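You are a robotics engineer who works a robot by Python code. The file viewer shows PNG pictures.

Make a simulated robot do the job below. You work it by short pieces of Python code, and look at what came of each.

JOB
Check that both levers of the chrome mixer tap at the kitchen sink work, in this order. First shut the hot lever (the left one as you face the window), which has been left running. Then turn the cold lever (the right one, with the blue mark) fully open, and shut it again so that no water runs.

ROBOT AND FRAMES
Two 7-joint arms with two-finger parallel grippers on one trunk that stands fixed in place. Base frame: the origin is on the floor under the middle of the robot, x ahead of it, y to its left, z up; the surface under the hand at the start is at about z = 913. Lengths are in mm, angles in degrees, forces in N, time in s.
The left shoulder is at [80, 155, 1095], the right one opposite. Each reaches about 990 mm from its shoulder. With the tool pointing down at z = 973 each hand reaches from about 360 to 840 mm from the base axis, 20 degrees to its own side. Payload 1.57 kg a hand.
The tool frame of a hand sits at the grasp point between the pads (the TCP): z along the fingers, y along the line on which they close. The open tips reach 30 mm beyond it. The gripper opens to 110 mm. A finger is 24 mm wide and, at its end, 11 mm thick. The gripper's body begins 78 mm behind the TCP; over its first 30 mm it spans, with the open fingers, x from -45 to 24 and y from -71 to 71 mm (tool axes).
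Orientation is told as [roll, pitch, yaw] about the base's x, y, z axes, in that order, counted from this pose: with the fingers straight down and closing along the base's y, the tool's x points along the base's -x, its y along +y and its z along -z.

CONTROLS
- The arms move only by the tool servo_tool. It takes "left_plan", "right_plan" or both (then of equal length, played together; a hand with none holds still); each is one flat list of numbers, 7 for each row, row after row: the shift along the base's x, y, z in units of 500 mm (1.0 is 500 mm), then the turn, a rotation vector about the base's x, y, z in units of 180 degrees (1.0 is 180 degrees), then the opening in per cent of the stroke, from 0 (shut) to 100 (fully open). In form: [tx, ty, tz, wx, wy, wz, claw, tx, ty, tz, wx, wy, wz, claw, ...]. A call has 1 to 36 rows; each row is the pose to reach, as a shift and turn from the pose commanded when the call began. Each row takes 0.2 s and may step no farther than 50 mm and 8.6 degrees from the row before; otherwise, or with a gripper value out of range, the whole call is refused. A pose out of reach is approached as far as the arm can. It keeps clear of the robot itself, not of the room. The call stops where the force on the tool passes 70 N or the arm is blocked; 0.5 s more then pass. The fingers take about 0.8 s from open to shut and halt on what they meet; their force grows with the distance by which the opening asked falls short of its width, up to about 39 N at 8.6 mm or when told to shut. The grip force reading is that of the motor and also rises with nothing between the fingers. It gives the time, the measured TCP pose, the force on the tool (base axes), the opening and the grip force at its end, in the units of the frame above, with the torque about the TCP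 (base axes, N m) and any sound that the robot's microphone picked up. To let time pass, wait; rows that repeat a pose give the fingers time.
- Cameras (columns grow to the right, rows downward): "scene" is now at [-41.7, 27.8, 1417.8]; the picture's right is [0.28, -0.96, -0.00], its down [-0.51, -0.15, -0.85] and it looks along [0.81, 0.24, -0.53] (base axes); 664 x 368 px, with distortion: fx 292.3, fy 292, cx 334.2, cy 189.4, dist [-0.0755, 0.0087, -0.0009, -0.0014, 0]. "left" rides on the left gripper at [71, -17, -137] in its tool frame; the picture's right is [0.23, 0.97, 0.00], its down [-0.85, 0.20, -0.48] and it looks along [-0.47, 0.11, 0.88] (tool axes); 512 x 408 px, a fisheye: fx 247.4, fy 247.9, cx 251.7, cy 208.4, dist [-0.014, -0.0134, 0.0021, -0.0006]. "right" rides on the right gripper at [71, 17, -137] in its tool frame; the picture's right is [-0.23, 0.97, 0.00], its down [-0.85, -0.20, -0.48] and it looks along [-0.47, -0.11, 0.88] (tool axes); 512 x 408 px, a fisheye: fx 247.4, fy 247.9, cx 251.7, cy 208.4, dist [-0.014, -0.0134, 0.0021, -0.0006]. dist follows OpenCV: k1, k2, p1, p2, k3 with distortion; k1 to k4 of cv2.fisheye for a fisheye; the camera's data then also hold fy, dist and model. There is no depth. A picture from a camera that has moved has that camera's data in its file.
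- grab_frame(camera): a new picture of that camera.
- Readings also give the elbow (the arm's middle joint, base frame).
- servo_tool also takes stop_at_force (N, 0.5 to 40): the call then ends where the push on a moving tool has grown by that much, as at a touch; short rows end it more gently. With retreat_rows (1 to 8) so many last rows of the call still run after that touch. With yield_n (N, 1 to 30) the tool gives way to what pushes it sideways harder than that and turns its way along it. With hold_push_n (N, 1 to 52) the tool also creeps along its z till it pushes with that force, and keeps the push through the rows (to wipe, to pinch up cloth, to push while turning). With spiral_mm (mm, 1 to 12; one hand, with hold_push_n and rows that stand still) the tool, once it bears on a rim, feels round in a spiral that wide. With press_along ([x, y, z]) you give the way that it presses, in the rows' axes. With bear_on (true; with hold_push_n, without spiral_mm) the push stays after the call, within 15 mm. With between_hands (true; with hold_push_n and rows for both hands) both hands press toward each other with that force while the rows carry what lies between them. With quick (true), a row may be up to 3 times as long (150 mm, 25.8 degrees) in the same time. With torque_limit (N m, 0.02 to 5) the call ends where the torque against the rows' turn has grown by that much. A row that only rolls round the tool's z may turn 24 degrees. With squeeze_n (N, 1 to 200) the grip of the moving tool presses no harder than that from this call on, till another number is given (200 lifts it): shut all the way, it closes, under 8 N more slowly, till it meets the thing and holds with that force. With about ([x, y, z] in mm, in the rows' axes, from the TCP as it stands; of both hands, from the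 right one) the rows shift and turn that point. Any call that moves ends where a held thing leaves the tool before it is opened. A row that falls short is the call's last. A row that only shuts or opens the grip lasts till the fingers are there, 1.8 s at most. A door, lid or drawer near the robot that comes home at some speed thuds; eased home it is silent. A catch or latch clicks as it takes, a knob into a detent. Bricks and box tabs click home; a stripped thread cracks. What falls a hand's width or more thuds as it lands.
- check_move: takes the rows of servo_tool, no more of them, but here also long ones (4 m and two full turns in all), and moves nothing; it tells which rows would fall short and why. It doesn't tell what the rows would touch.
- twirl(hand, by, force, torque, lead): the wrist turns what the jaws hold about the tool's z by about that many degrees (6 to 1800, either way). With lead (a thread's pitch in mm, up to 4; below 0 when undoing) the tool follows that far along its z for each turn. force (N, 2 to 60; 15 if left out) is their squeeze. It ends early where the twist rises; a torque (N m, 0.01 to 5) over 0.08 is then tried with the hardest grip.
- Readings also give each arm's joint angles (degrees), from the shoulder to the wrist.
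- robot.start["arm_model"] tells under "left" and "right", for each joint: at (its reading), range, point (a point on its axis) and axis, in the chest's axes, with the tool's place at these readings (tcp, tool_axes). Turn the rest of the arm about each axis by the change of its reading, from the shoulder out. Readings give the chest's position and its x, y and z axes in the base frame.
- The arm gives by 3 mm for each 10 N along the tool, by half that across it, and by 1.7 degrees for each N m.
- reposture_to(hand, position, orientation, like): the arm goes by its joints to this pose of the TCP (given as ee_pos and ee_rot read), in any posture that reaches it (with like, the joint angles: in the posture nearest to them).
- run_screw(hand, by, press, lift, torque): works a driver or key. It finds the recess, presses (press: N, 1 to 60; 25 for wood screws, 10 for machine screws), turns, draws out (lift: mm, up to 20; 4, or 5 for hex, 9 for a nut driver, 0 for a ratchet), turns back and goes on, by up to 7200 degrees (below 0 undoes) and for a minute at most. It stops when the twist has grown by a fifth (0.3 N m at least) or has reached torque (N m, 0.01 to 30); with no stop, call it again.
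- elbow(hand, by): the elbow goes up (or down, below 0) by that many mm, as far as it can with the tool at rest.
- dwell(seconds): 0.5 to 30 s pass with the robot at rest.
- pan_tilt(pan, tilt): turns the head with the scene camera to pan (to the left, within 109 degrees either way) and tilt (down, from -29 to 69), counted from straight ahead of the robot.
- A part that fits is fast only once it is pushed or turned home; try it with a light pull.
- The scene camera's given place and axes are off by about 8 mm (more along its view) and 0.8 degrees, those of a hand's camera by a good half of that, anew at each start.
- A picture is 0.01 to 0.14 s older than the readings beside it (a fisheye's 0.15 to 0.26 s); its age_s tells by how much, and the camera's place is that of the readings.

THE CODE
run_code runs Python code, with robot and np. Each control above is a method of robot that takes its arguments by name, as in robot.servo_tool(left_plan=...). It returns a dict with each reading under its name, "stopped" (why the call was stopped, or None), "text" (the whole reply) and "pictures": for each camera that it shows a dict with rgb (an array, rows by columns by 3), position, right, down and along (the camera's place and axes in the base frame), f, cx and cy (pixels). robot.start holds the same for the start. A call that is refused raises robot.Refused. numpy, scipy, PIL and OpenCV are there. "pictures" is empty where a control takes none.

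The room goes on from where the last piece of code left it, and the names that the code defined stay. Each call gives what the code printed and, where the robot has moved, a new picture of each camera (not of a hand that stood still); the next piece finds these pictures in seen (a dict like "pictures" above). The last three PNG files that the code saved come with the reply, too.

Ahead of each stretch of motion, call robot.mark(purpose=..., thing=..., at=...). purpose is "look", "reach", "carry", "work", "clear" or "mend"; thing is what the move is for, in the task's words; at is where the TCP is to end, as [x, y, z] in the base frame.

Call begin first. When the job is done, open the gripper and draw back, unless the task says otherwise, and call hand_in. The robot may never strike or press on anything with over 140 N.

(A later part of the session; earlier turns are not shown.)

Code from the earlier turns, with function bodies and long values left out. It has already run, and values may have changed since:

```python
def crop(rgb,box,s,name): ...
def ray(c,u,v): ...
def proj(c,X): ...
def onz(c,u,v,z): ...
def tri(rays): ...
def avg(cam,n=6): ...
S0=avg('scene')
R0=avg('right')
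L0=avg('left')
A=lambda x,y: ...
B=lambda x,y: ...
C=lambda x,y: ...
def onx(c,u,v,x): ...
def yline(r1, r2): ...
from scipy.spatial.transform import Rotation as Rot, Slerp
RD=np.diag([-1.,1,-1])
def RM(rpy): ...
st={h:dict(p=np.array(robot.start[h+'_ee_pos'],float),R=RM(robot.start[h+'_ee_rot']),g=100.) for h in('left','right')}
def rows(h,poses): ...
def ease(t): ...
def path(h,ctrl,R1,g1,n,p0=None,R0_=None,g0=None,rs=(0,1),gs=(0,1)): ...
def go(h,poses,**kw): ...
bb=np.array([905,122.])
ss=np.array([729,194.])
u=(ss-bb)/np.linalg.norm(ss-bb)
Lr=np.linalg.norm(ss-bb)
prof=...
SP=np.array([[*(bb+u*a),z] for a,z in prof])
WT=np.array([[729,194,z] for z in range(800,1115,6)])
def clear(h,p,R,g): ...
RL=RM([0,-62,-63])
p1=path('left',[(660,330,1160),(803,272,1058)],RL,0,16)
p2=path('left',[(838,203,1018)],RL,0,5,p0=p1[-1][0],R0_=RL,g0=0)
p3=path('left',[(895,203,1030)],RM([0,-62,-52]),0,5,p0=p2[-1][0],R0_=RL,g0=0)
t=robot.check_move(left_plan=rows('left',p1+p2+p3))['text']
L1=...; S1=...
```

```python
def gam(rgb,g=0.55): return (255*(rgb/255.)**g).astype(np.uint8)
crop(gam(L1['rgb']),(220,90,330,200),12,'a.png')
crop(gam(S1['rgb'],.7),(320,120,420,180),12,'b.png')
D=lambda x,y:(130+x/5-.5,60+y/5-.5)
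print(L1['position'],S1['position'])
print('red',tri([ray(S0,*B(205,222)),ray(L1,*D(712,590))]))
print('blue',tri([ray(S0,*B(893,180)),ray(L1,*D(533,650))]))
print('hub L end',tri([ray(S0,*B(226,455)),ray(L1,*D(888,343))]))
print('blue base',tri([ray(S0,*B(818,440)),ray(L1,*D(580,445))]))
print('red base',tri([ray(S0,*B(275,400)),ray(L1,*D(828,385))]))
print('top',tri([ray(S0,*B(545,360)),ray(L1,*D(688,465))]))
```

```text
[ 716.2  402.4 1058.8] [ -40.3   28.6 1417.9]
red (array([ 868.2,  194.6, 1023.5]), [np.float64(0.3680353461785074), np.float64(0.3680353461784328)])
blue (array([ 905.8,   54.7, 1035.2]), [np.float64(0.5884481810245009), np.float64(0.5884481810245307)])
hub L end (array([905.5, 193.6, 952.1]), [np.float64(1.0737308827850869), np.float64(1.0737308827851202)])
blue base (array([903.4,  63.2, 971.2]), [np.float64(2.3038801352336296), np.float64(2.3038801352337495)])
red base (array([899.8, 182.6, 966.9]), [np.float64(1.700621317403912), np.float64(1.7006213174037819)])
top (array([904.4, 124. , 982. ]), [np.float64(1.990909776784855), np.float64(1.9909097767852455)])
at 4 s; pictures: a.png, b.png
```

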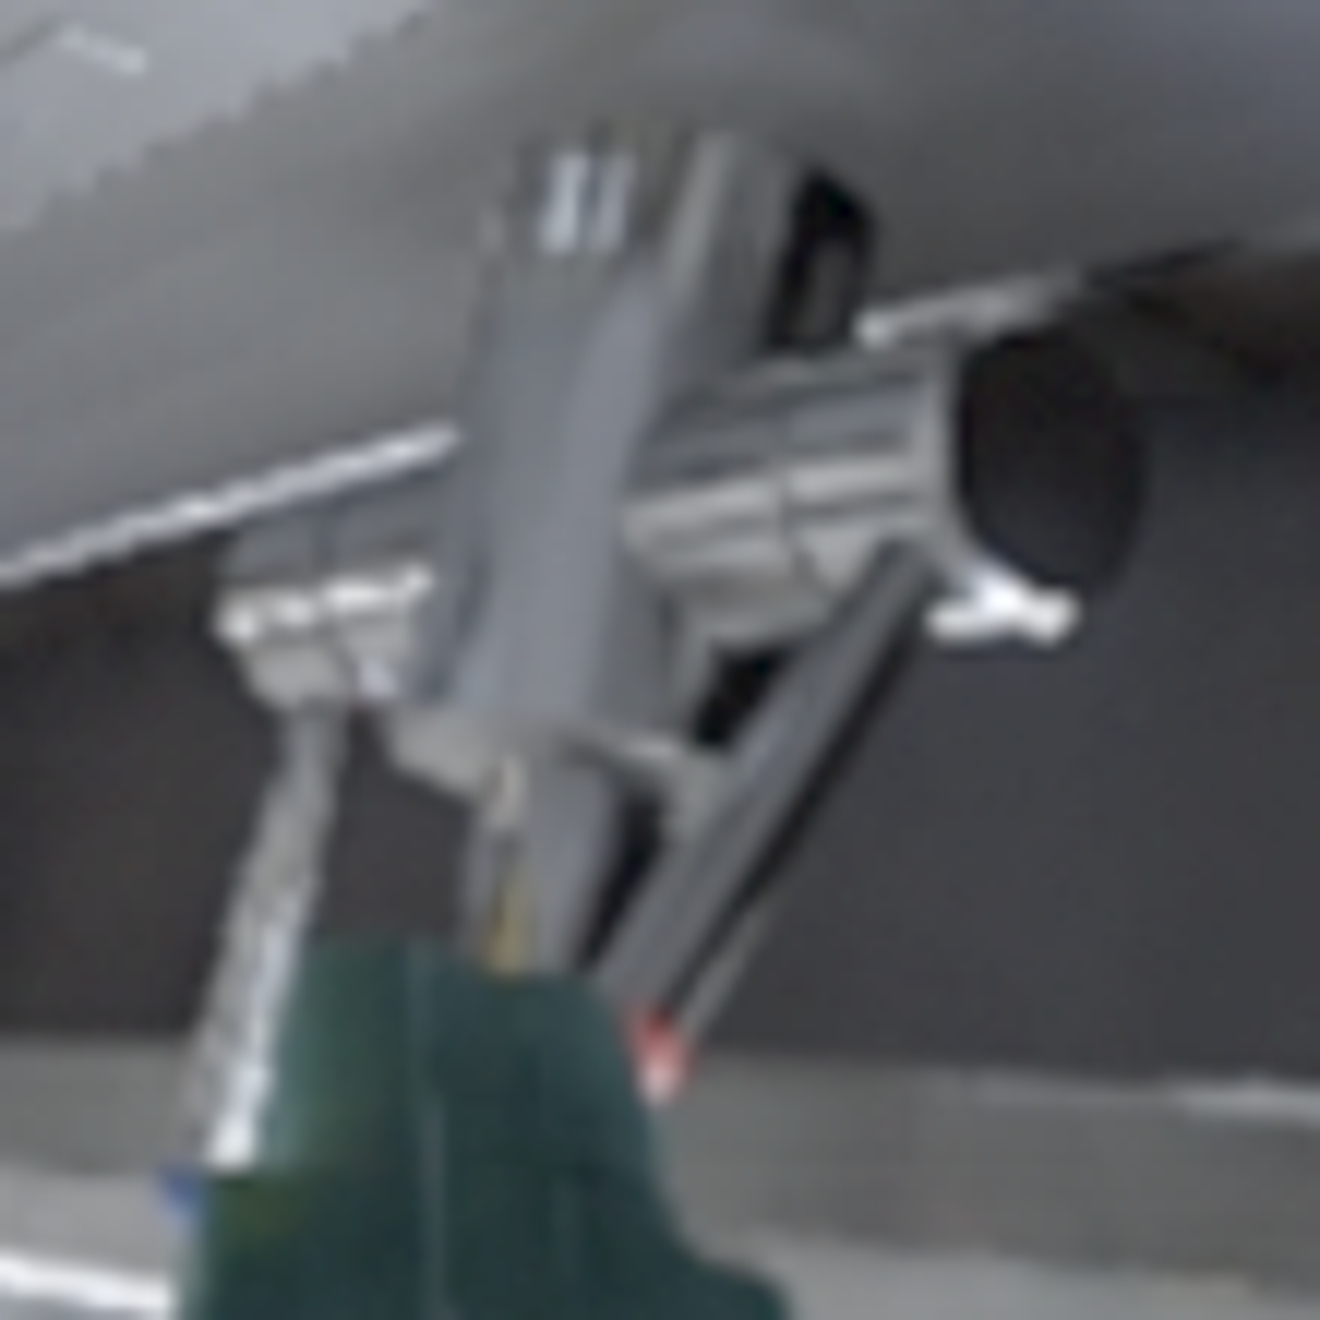

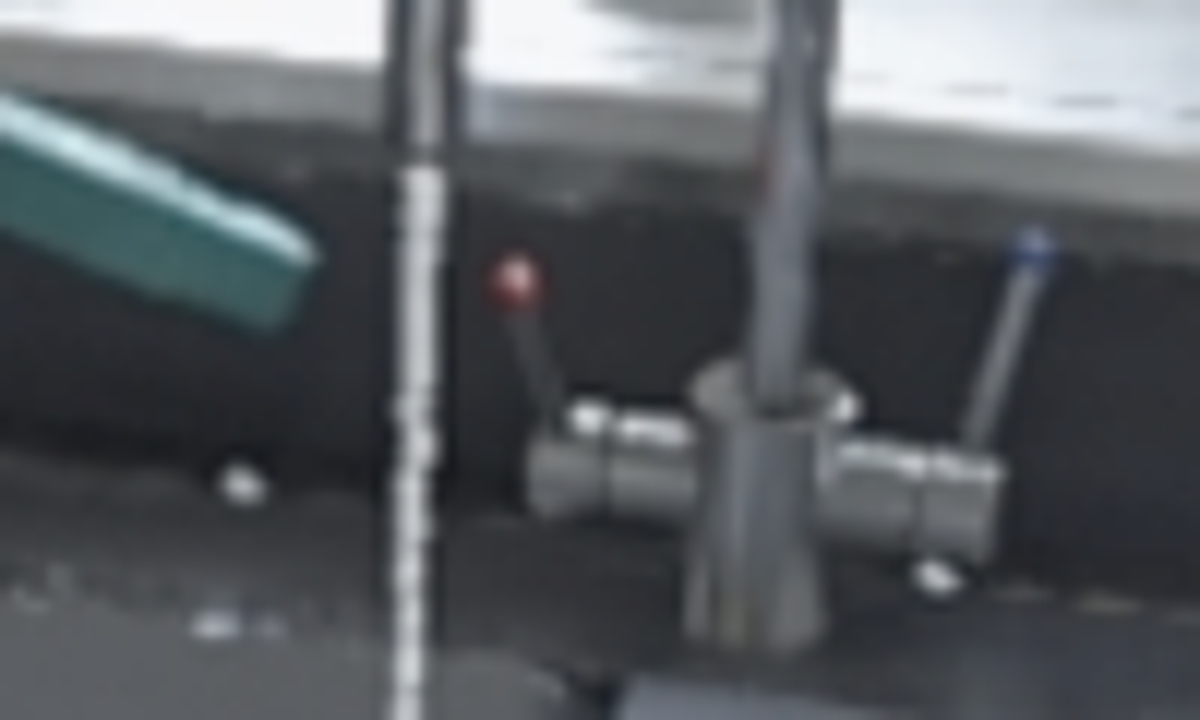

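```python
p2=path('left',[(822,215,1024),(839,197,1016)],RL,0,6)
RL2=RM([0,-62,-52])
xs=[843,847.5,852,856.5,861,865.5,870,874,877,879.5,881.5,883,884.5,886,887.5,889,890.5,892,893.5,895,896.5,898]
p3=[]
for x in xs:
    s=min(1,(x-839)/(882-839))
    p3.append((np.array([x,197-4*s,1016+8*np.sin(s*np.pi/2)]),RM([0,-62,-63+11*s]),0))
print(np.min([clear('left',*q) for q in p2+p3],0))
t=robot.check_move(left_plan=rows('left',p2+p3))['text'];print(t)
if 'every row' in t:
    r=go('left',p2)
    if np.linalg.norm(r['left_contact_force'])<3:
        robot.mark(purpose='work',thing='hot lever',at=[885,193,1024])
        r=go('left',p3,stop_at_force=10)
    L2=avg('left');S2=avg('scene')
    crop(gam(L2['rgb']),(180,60,380,260),6,'a.png')
    crop(gam(S2['rgb'],.7),(320,120,420,180),12,'b.png')
```

```text
[22.2 23.8]
every row is in reach
time_s: 6.0
left_ee_pos: [838.1, 197.1, 1018.5]
left_ee_rot: [-0.2, -62.3, -63.0]
left_contact_force: [-0.6, -0.1, 0.1]
left_moment: [0.0, 0.0, 0.04]
left_width: 0.0
left_grasp_force: 30.6
left_joint angles: [25.8, 60.0, 16.8, 52.6, 43.8, 63.8, -102.9]
left_elbow: [408.3, 326.7, 1232.1]
right_ee_pos: [570.2, -165.3, 1241.3]
right_ee_rot: [-0.1, 0.1, 0.0]
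right_contact_force: [0.1, -0.1, 0.3]
right_moment: [-0.02, -0.02, -0.01]
right_width: 110.0
right_grasp_force: 0.0
right_joint angles: [-5.9, 15.0, 0.1, 78.4, -9.2, 87.5, 6.5]
right_elbow: [216.6, -200.8, 1461.4]
left joints allow a turn about the tool's z of: [100.0, -280.0]
chest position: [83.7, 1.0, 1093.8]
chest axes: [[1.0, 0.0, -0.0037], [0.0, 1.0, -0.0005], [0.0037, 0.0005, 1.0]]
head pan, tilt: [16.3, 32.0]
time_s: 10.2
left_ee_pos: [884.2, 191.9, 1025.0]
left_ee_rot: [-0.5, -62.0, -51.9]
left_contact_force: [-3.8, -1.5, 0.6]
left_moment: [0.0, 0.07, -0.03]
left_width: 0.0
left_grasp_force: 30.6
left_joint angles: [22.7, 60.6, 15.7, 50.4, 45.8, 53.7, -96.2]
left_elbow: [416.3, 308.0, 1234.3]
right_ee_pos: [570.4, -165.5, 1241.2]
right_ee_rot: [-0.1, 0.1, 0.0]
right_contact_force: [-0.2, -0.2, -0.6]
right_moment: [-0.01, 0.0, -0.02]
right_width: 110.0
right_grasp_force: 0.0
right_joint angles: [-5.9, 15.1, 0.1, 78.3, -9.2, 87.6, 6.5]
right_elbow: [219.2, -201.1, 1461.0]
left joints allow a turn about the tool's z of: [110.0, -270.0]
chest position: [83.4, 0.8, 1093.8]
chest axes: [[1.0, -0.0001, -0.0035], [0.0001, 1.0, -0.0004], [0.0035, 0.0004, 1.0]]
head pan, tilt: [16.3, 32.0]
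stopped in row 18 (left hand): the force on the tool changed by as much as was asked; the commanded pose now lies on the row's line, as far along as the tool got
at 10 s; pictures: scene, left, a.png, b.png
```

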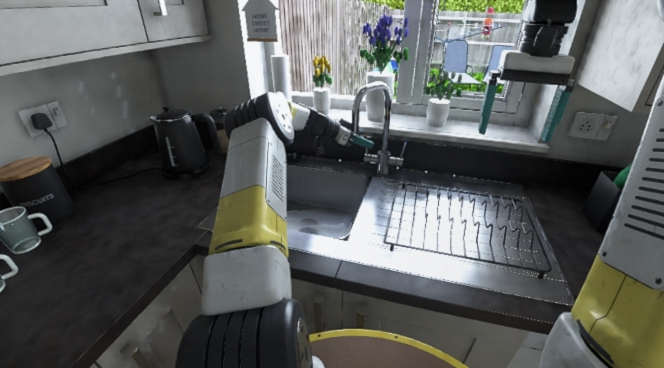

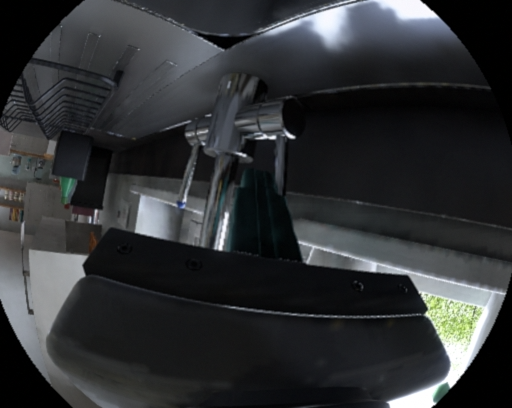

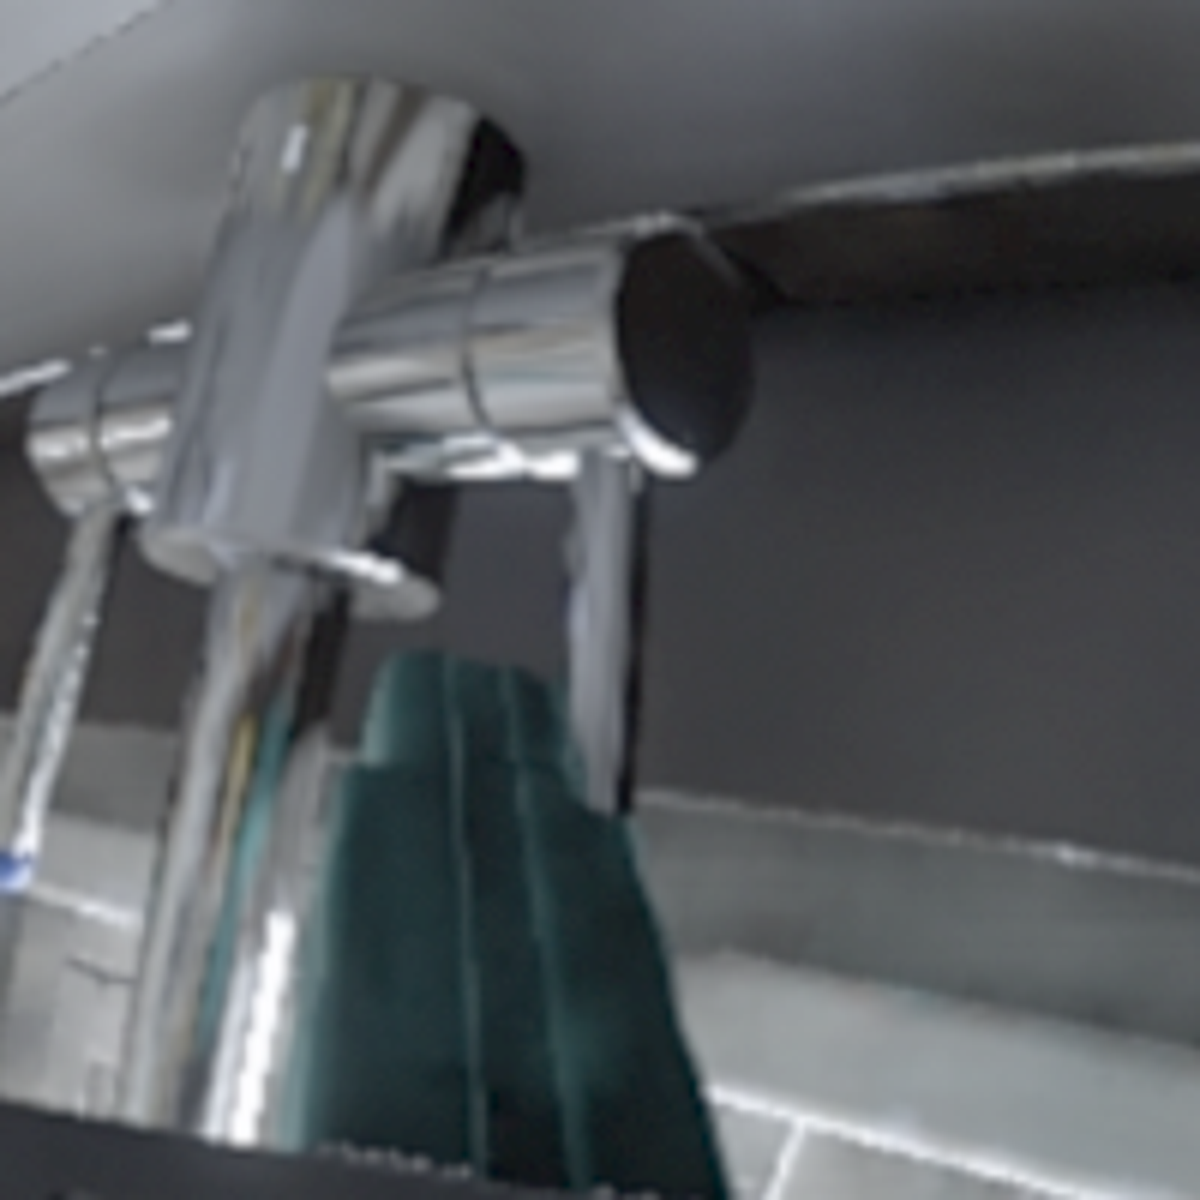

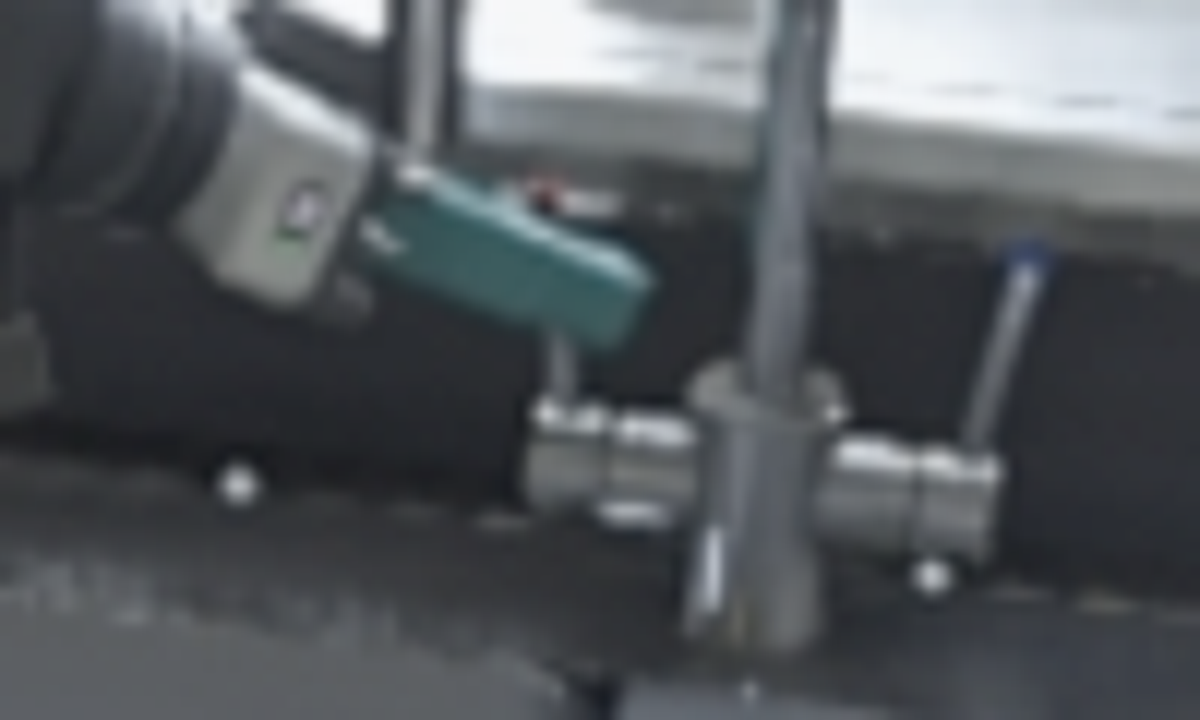

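```python
pl=path('left',[(845,240,1045),(720,380,1100)],st['left']['R'],100,10,gs=(0.45,1))
print([clear('left',*q)[0].round() for q in pl])
t=robot.check_move(left_plan=rows('left',pl))['text'];print(t)
if 'every row' in t and min(clear('left',*q)[0] for q in pl)>20:
    robot.mark(purpose='clear',thing='hot lever',at=[720,380,1100])
    r=go('left',pl)
    L3=avg('left');S3=avg('scene')
    crop(gam(L3['rgb']),(170,80,350,240),7,'a.png')
    crop(gam(S3['rgb'],.7),(320,120,420,180),12,'b.png')
    print(proj(L3,[[905.5,194.6,1035],[905.5,54.7,1035],[822,55,952]]),proj(S3,[[905.5,194.6,1035],[905.5,54.7,1035]]))
def RRight(pit):
    n=np.array([-.12,.985,.12]);n/=np.linalg.norm(n)
    z=np.array([np.sin(np.radians(pit)),0,-np.cos(np.radians(pit))]);z-=n*(z@n);z/=np.linalg.norm(z)
    return np.c_[np.cross(n,z),n,z]
HUB=np.array([905.5,55.3,952.])
def tcp(a,R,rad=79):
    a=np.radians(a);return HUB+rad*np.array([-np.sin(a),0,np.cos(a)])-18*R[:,2]
for pit in (40,45,50):
    RR=RRight(pit)
    pre=tcp(0,RR)-75*RR[:,2]
    q1=path('right',[(720,-40,1190),pre],RR,36,14)
    q2=path('right',[tcp(0,RR)],RR,36,5,p0=pre,R0_=RR,g0=36)
    q3=[(tcp(a,RR),RR,10) for a in range(-10,101,10)]
    print(pit,np.min([clear('right',*q) for q in q1+q2],0),np.min([clear('right',*q) for q in q3],0),'cam',tcp(90,RR)+RR@[71,17,-137],tcp(90,RR)+RR@[100,-8,-120])
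    print(robot.check_move(right_plan=rows('right',q1+q2+q3))['text'])
print('rack peak',tri([ray(R0,130+945/4,40+340/4),ray(L0,368/3,70+355/3)]))
```

```text
[np.float64(28.0), np.float64(38.0), np.float64(38.0), np.float64(37.0), np.float64(52.0), np.float64(78.0), np.float64(74.0), np.float64(89.0), np.float64(107.0), np.float64(115.0)]
every row is in reach
time_s: 12.6
left_ee_pos: [720.8, 382.4, 1099.5]
left_ee_rot: [-0.6, -62.0, -51.3]
left_contact_force: [-1.2, -0.6, 0.6]
left_moment: [0.03, 0.02, 0.0]
left_width: 109.6
left_grasp_force: 0.0
left_joint angles: [46.3, 42.2, 18.1, 69.6, 46.5, 68.0, -106.4]
left_elbow: [288.1, 396.1, 1323.4]
right_ee_pos: [570.5, -164.6, 1241.2]
right_ee_rot: [-0.2, 0.1, 0.0]
right_contact_force: [0.3, 0.9, -0.6]
right_moment: [-0.01, 0.04, 0.03]
right_width: 110.0
right_grasp_force: 0.1
right_joint angles: [-5.9, 15.1, 0.1, 78.2, -9.2, 87.6, 6.5]
right_elbow: [219.2, -201.1, 1461.0]
left joints allow a turn about the tool's z of: [70.0, -280.0]
chest position: [83.2, 1.4, 1093.8]
chest axes: [[1.0, 0.0, -0.0033], [0.0, 1.0, -0.0009], [0.0033, 0.0009, 1.0]]
head pan, tilt: [16.3, 32.0]
[[260.2 169.8]
 [213.6 168. ]
 [190.4 118.3]] [[364.8 136. ]
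 [405.5 140.6]]
40 [ 15.6 105.3] [11.9 81.9] cam [ 672.2   44.8 1025.7] [663.7  22.6 991.2]
every row is in reach
45 [15.4 99.6] [20.2 81.2] cam [ 666.2   45.7 1011.8] [660.6  24.  976.5]
every row is in reach
50 [15.3 95.4] [28.4 80.6] cam [661.5  46.9 997.6] [658.8  25.6 961.6]
every row is in reach
rack peak (array([ 593. ,   18.7, 1005.6]), [np.float64(2.3766708439305244), np.float64(2.3766708439306092)])
at 13 s; pictures: scene, left, a.png, b.png
```

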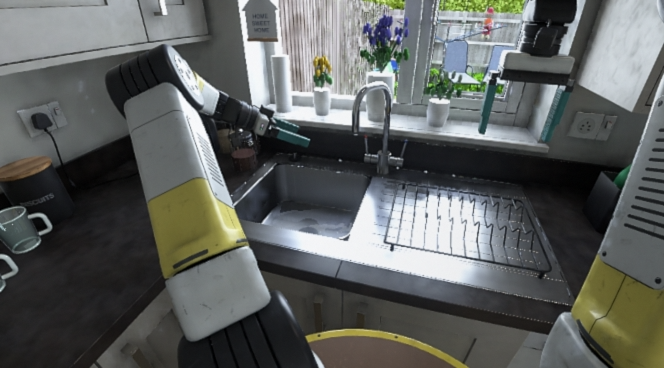

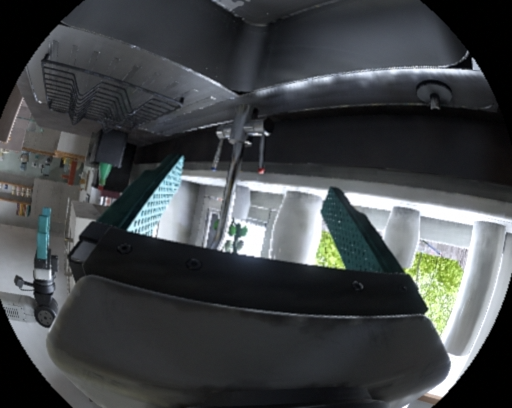

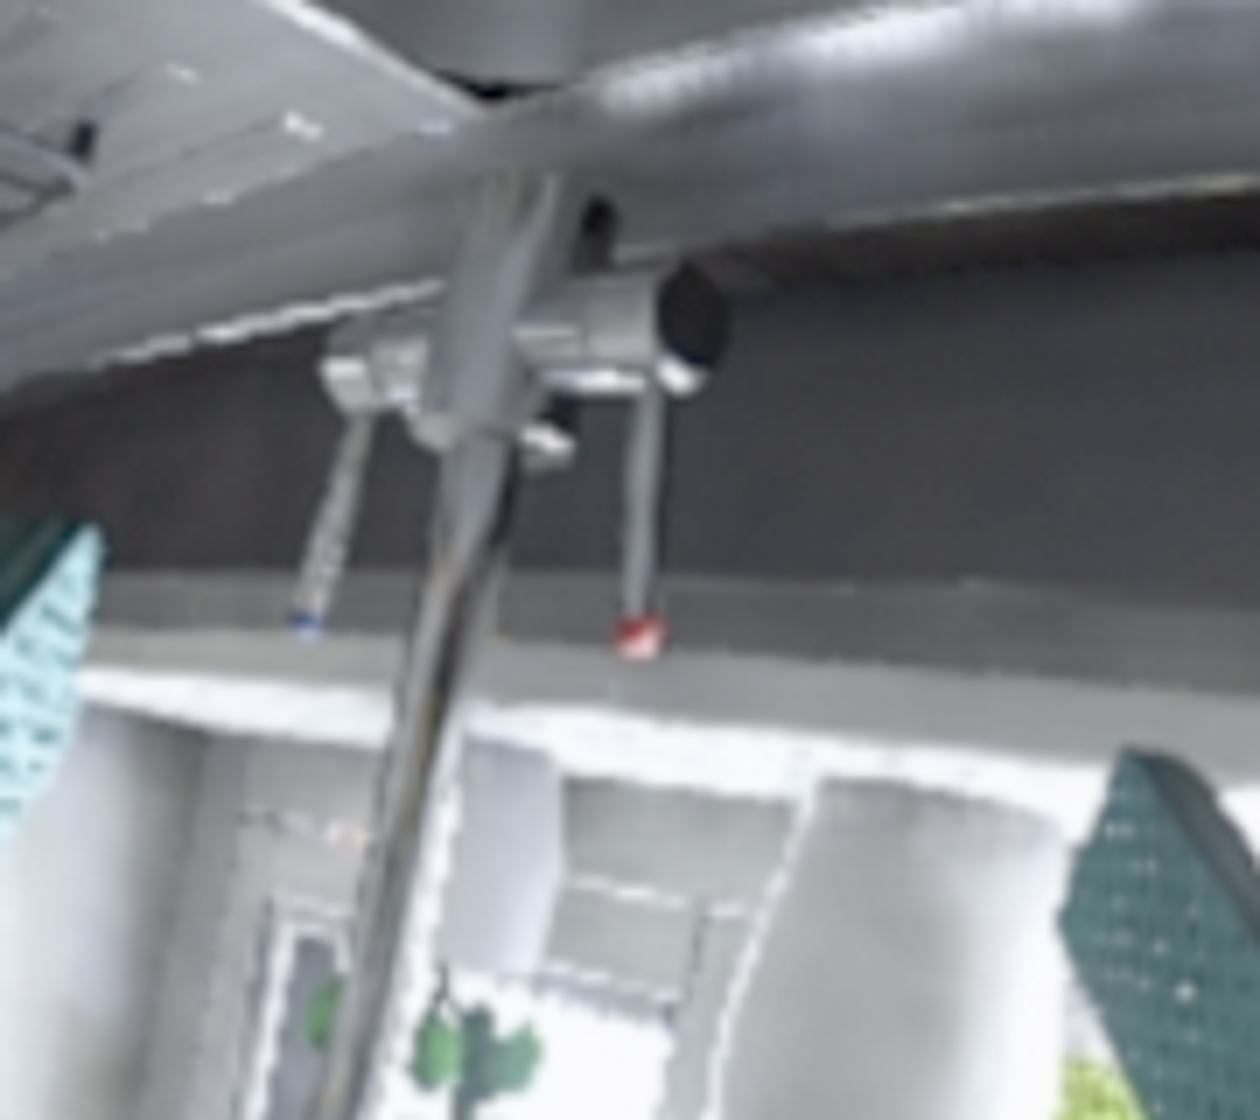

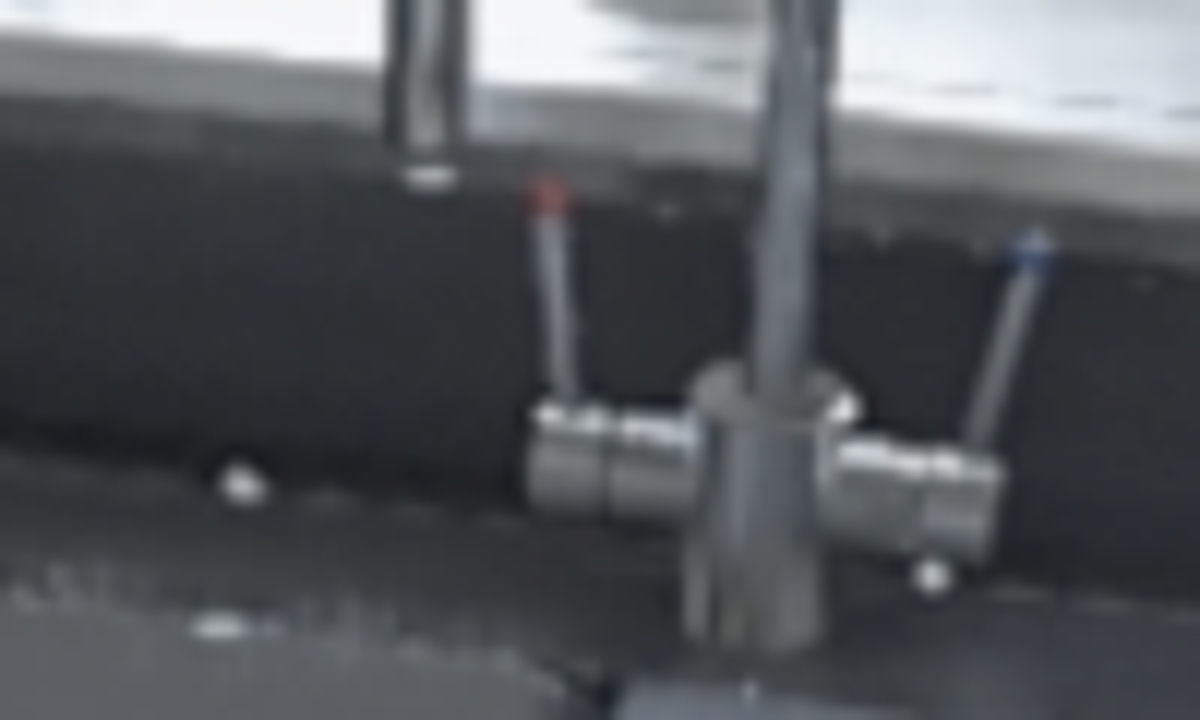

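```python
crop(gam(L3['rgb']),(30,45,200,145),8,'a.png')
crop(gam(L3['rgb'],.8),(0,195,90,340),8,'b.png')
crop(gam(L1['rgb']),(10,60,200,150),8,'c.png')
E=lambda x,y:(170+x/7-.5,80+y/7-.5);F=lambda x,y:(320+x/12-.5,120+y/12-.5)
print('red',tri([ray(S3,*F(549,197)),ray(L3,*E(639,636))]),'blue',tri([ray(S3,*F(1032,252)),ray(L3,*E(307,623))]))
```

```text
red (array([ 908. ,  193.5, 1034.9]), [np.float64(0.367189240681163), np.float64(0.3671892406815171)]) blue (array([ 905. ,   54.8, 1035.8]), [np.float64(0.30184754917639767), np.float64(0.30184754917637463)])
at 13 s; pictures: a.png, b.png, c.png
```

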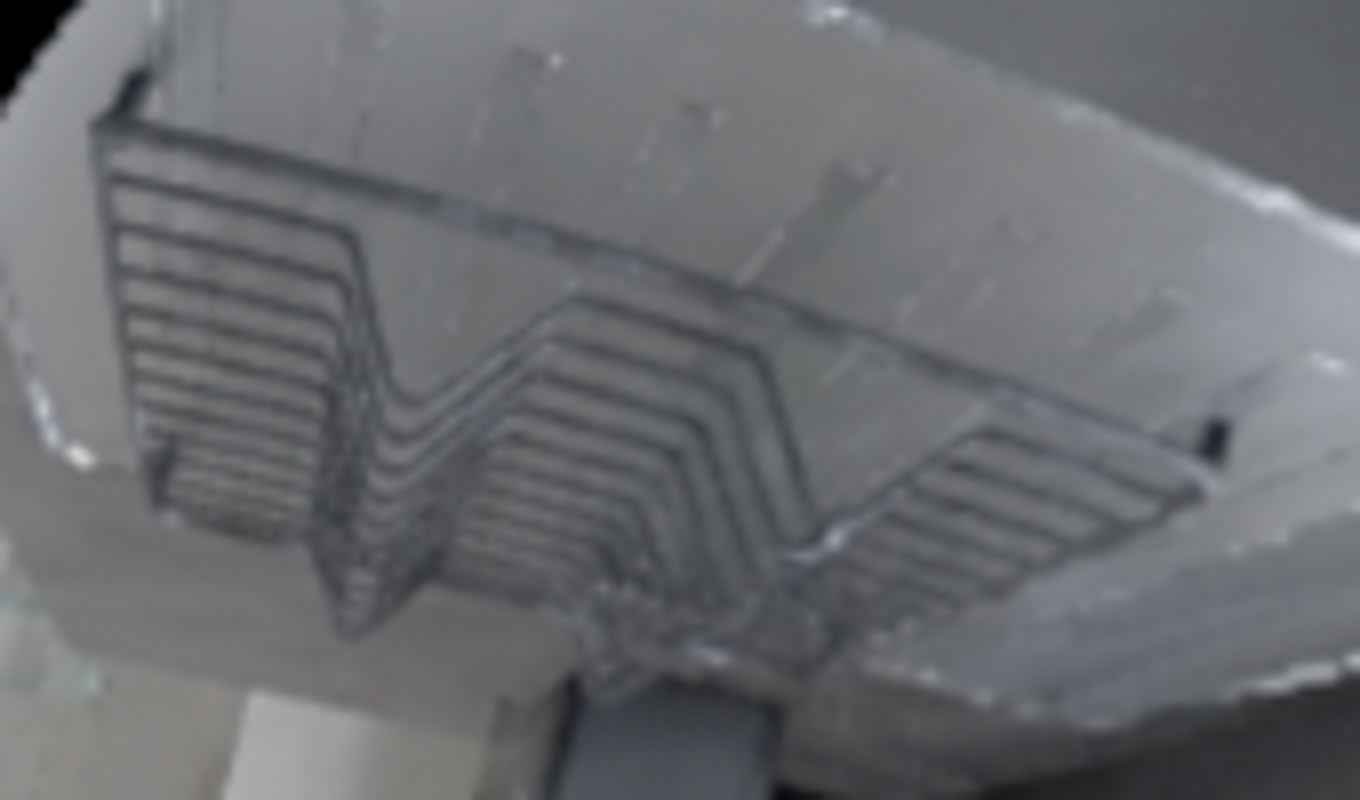

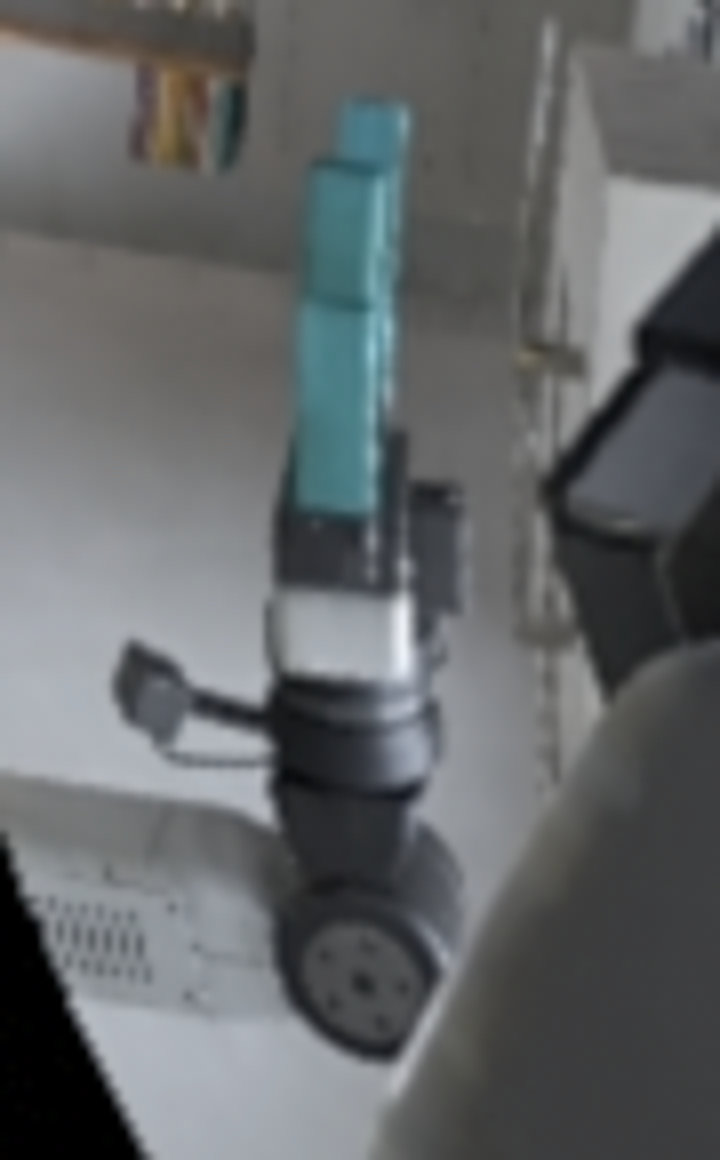

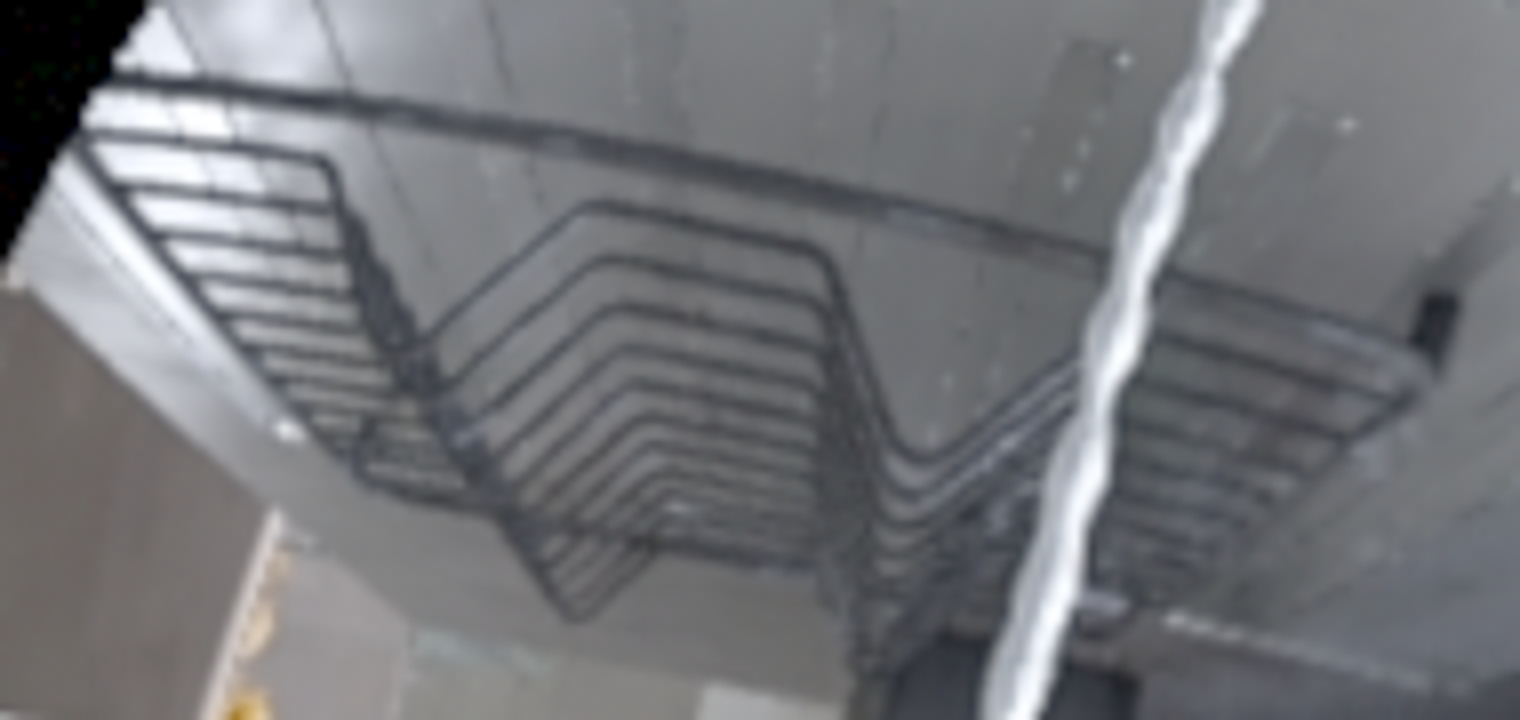

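```python
G=lambda x,y:(30+x/8-.5,45+y/8-.5)
k1=tri([ray(R0,130+945/4-.5,40+340/4-.5),ray(L3,*G(415,405))]);print('peak1',k1)
o,d=ray(L3,*G(825,545));k2=o+d*(k1[0][1]-o[1])/d[1];print('peak2',k2)
RR=RRight(43)
HUB=np.array([906,55.3,952.])
for a in (80,90,100):
    print(a,[tcp(a,RR)+RR@v for v in ([88,17,-132],[95,17,-155],[24,0,-78])])
pre=tcp(0,RR)-65*RR[:,2]
q1=path('right',[(720,-40,1190),pre],RR,36,14)
print(np.min([clear('right',*q) for q in q1],0))
if k2[2]<980:
    robot.mark(purpose='reach',thing='cold lever',at=[float(x) for x in tcp(0,RR)])
    r=go('right',q1)
    R4=avg('right');L4=avg('left');S4=avg('scene')
    crop(gam(R4['rgb']),(150,50,350,250),6,'a.png')
    crop(gam(L4['rgb']),(130,80,310,240),7,'b.png')
    print(proj(R4,[[905.5,54.7,1035],[905.5,63,970],[908,193.5,1035]]),pre)
```

```text
peak1 (array([598.9,  32.6, 970.3]), [np.float64(0.5420782195777969), np.float64(0.5420782195774652)])
peak2 [708.7  32.6 973.9]
80 [array([ 661.1,   46.1, 1016. ]), array([ 640.5,   42.1, 1027.8]), array([ 746.2,   38.9, 1018.6])]
90 [array([ 659.9,   46.1, 1002.2]), array([ 639.3,   42.1, 1014.1]), array([ 745. ,   38.9, 1004.9])]
100 [array([661.1,  46.1, 988.5]), array([ 640.5,   42.1, 1000.3]), array([746.2,  38.9, 991.2])]
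[ 36.9 104.8]
time_s: 16.2
left_ee_pos: [720.9, 382.1, 1099.3]
left_ee_rot: [-0.7, -62.0, -51.3]
left_contact_force: [-0.1, 0.5, -0.1]
left_moment: [-0.04, 0.0, 0.04]
left_width: 109.6
left_grasp_force: 0.2
left_joint angles: [46.3, 42.1, 18.1, 69.8, 46.5, 68.0, -106.4]
left_elbow: [289.9, 397.5, 1326.4]
right_ee_pos: [848.3, 41.9, 1092.0]
right_ee_rot: [9.4, -42.8, 0.5]
right_contact_force: [1.1, 0.0, -0.3]
right_moment: [0.01, 0.03, 0.03]
right_width: 40.1
right_grasp_force: 0.1
right_joint angles: [-17.7, 43.0, -1.9, 72.0, -17.2, 24.3, 22.3]
right_elbow: [362.7, -107.3, 1364.8]
right joints allow a turn about the tool's z of: [200.0, -220.0]
chest position: [85.3, 1.0, 1094.5]
chest axes: [[1.0, 0.0, -0.0038], [0.0, 1.0, -0.0013], [0.0038, 0.0013, 1.0]]
head pan, tilt: [16.3, 32.0]
[[252.7 169.8]
 [243.4 117.1]
 [375.8 140.9]] [ 850.3   41.2 1090.9]
at 16 s; pictures: scene, right, a.png, b.png
```

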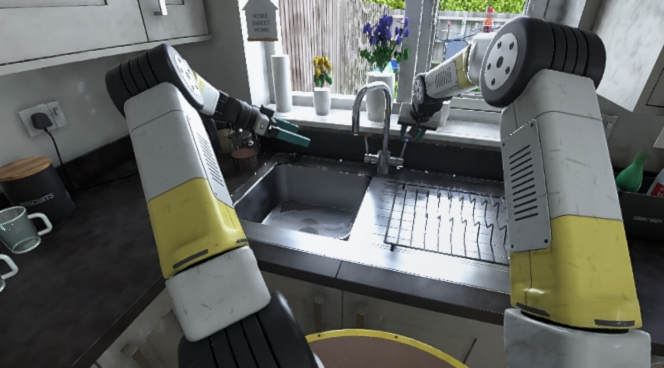

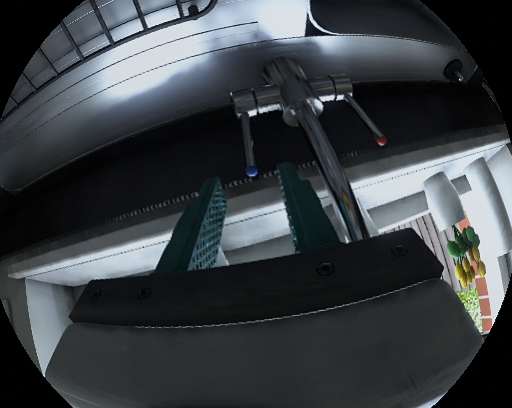

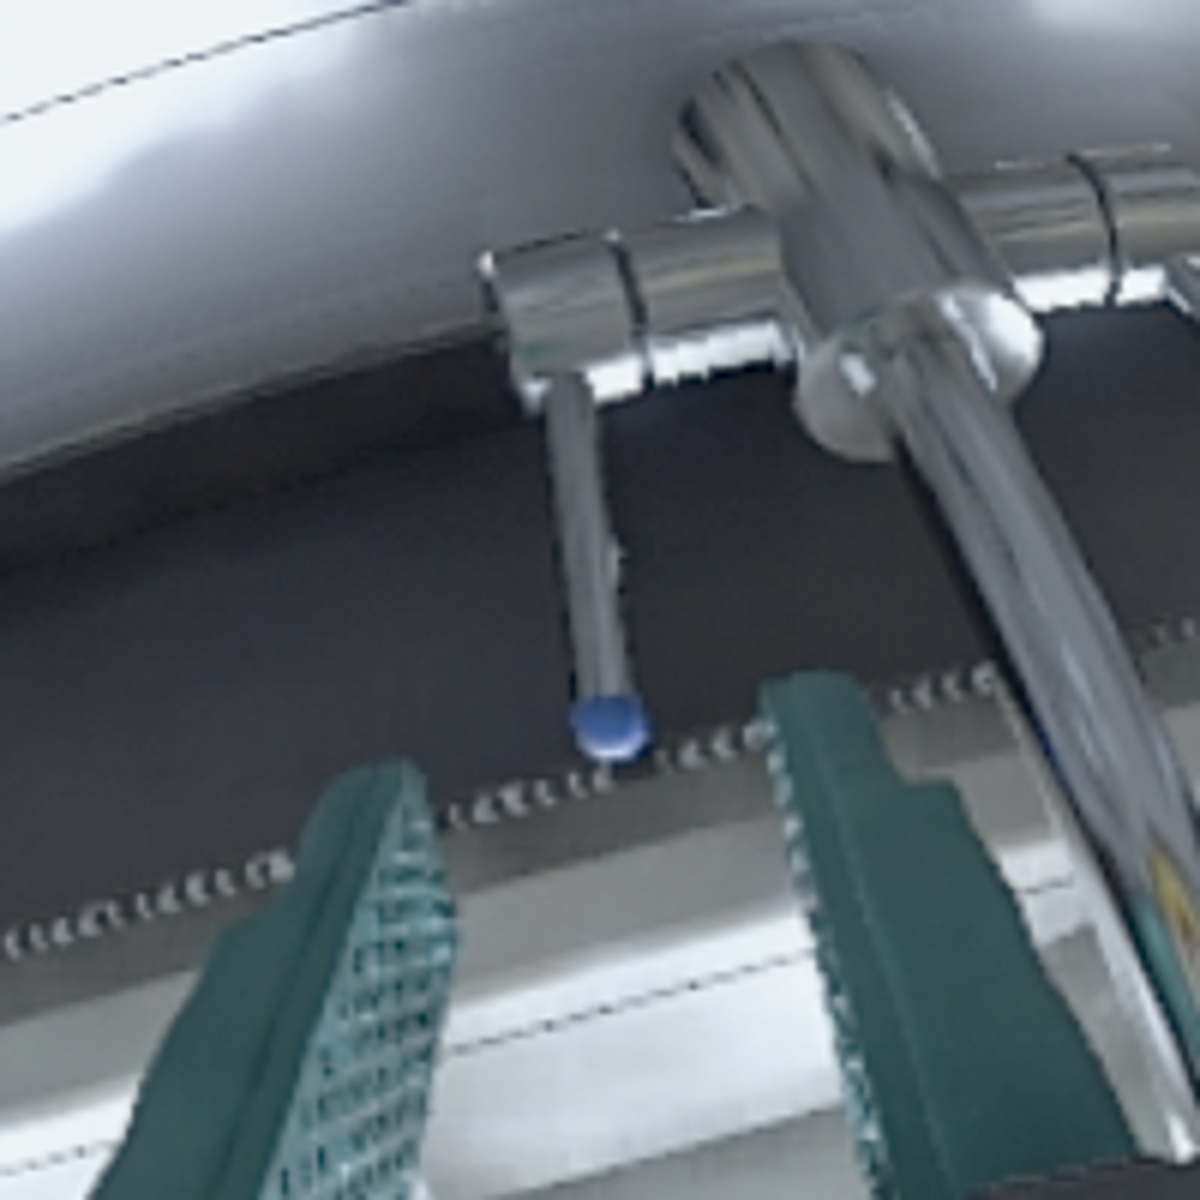

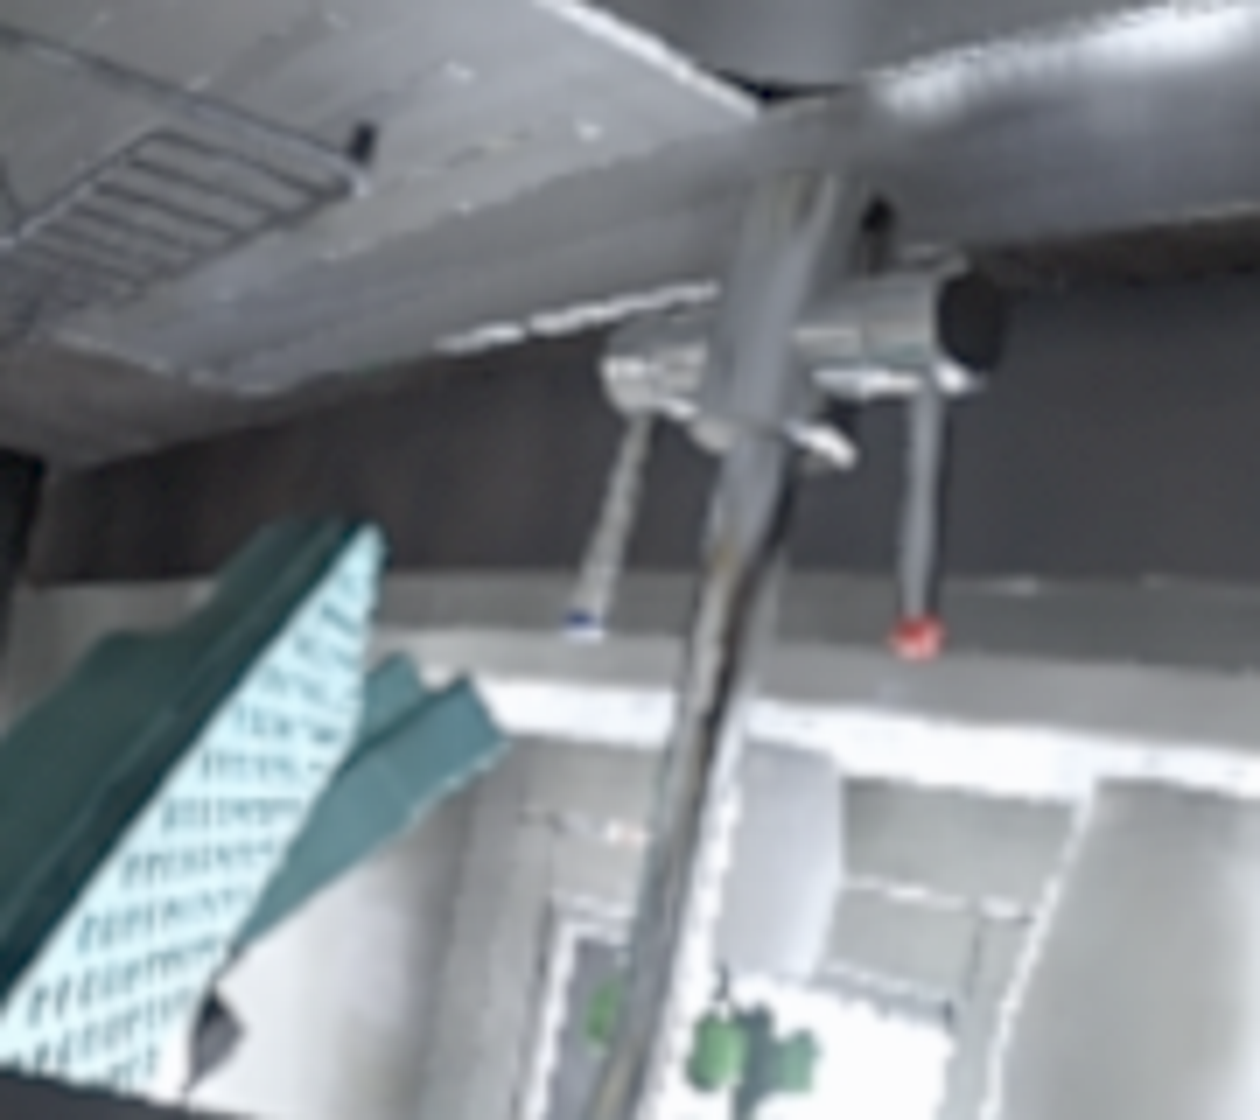

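```python
H=lambda x,y:(150+x/6-.5,50+y/6-.5);I=lambda x,y:(130+x/7-.5,80+y/7-.5)
print('blue',tri([ray(R4,*H(611,728)),ray(L4,*I(583,624))]))
print('red',tri([ray(R4,381.5,140.5),ray(L4,*I(917,637))]))
print('bluebase',tri([ray(R4,*H(570,385)),ray(L4,*I(637,410))]))
pm=np.array(r['right_ee_pos']);Rm=RM(r['right_ee_rot'])
for v,obs in (([12,20,30],(765,678)),([12,-20,30],(415,762)),([-12,-20,30],(461,920))):
    print(proj(R4,pm+Rm@v),H(*obs))
for v,obs in (([12,31,30],(468,678)),([-12,31,30],(512,742))):
    print(proj(L4,pm+Rm@v),I(*obs))
print(np.linalg.norm(R4['position']-[905,55,1035])*78/6/247,np.linalg.norm(R4['position']-[905,55,1025])*58/6/247)
```

```text
blue (array([ 904.3,   53.1, 1036.4]), [np.float64(0.12033060364516307), np.float64(0.12033060364504768)])
red (array([ 903.3,  197.6, 1037.4]), [np.float64(0.9443424011783489), np.float64(0.9443424011785945)])
bluebase (array([898.6,  64.2, 970.8]), [np.float64(0.5931454131741747), np.float64(0.5931454131741025)])
[[277.  168.4]] (277.0, 162.5)
[[222.8 180.3]] (218.66666666666669, 176.5)
[[231.5 208.7]] (226.33333333333331, 202.83333333333334)
[[196.7 177.5]] (196.35714285714286, 176.35714285714286)
[[202.3 187.6]] (202.64285714285714, 185.5)
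12.130795727657343 9.209711618845722
at 16 s; pictures: none, as the robot has not moved
```

```python
BALL=np.array([905,54,1037.])
gp=BALL-15*RR[:,2]
q2=path('right',[gp],RR,26,5)
q2+=[(gp,RR,0)]
r=go('right',q2,squeeze_n=22)
R5=avg('right');L5=avg('left')
crop(gam(R5['rgb']),(150,50,350,250),6,'a.png')
crop(gam(L5['rgb']),(130,80,310,240),7,'b.png')
```

```text
time_s: 18.6
left_ee_pos: [721.1, 382.1, 1099.2]
left_ee_rot: [-0.7, -62.0, -51.2]
left_contact_force: [0.1, -0.5, 0.1]
left_moment: [0.01, -0.03, 0.0]
left_width: 109.6
left_grasp_force: 0.0
left_joint angles: [46.3, 42.1, 18.1, 69.9, 46.6, 68.0, -106.4]
left_elbow: [287.5, 396.1, 1324.6]
right_ee_pos: [892.0, 52.5, 1048.7]
right_ee_rot: [10.0, -42.9, 0.2]
right_contact_force: [0.5, 3.6, 0.0]
right_moment: [0.39, 0.06, 0.02]
right_width: 10.1
right_grasp_force: 21.0
right_joint angles: [-15.8, 52.7, -0.1, 60.6, -16.3, 25.7, 20.2]
right_elbow: [403.1, -98.2, 1314.6]
right joints allow a turn about the tool's z of: [190.0, -220.0]
chest position: [85.5, 1.4, 1094.5]
chest axes: [[1.0, 0.0002, -0.004], [-0.0002, 1.0, -0.0016], [0.004, 0.0016, 1.0]]
head pan, tilt: [16.3, 32.0]
at 19 s; pictures: scene, right, a.png, b.png
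```

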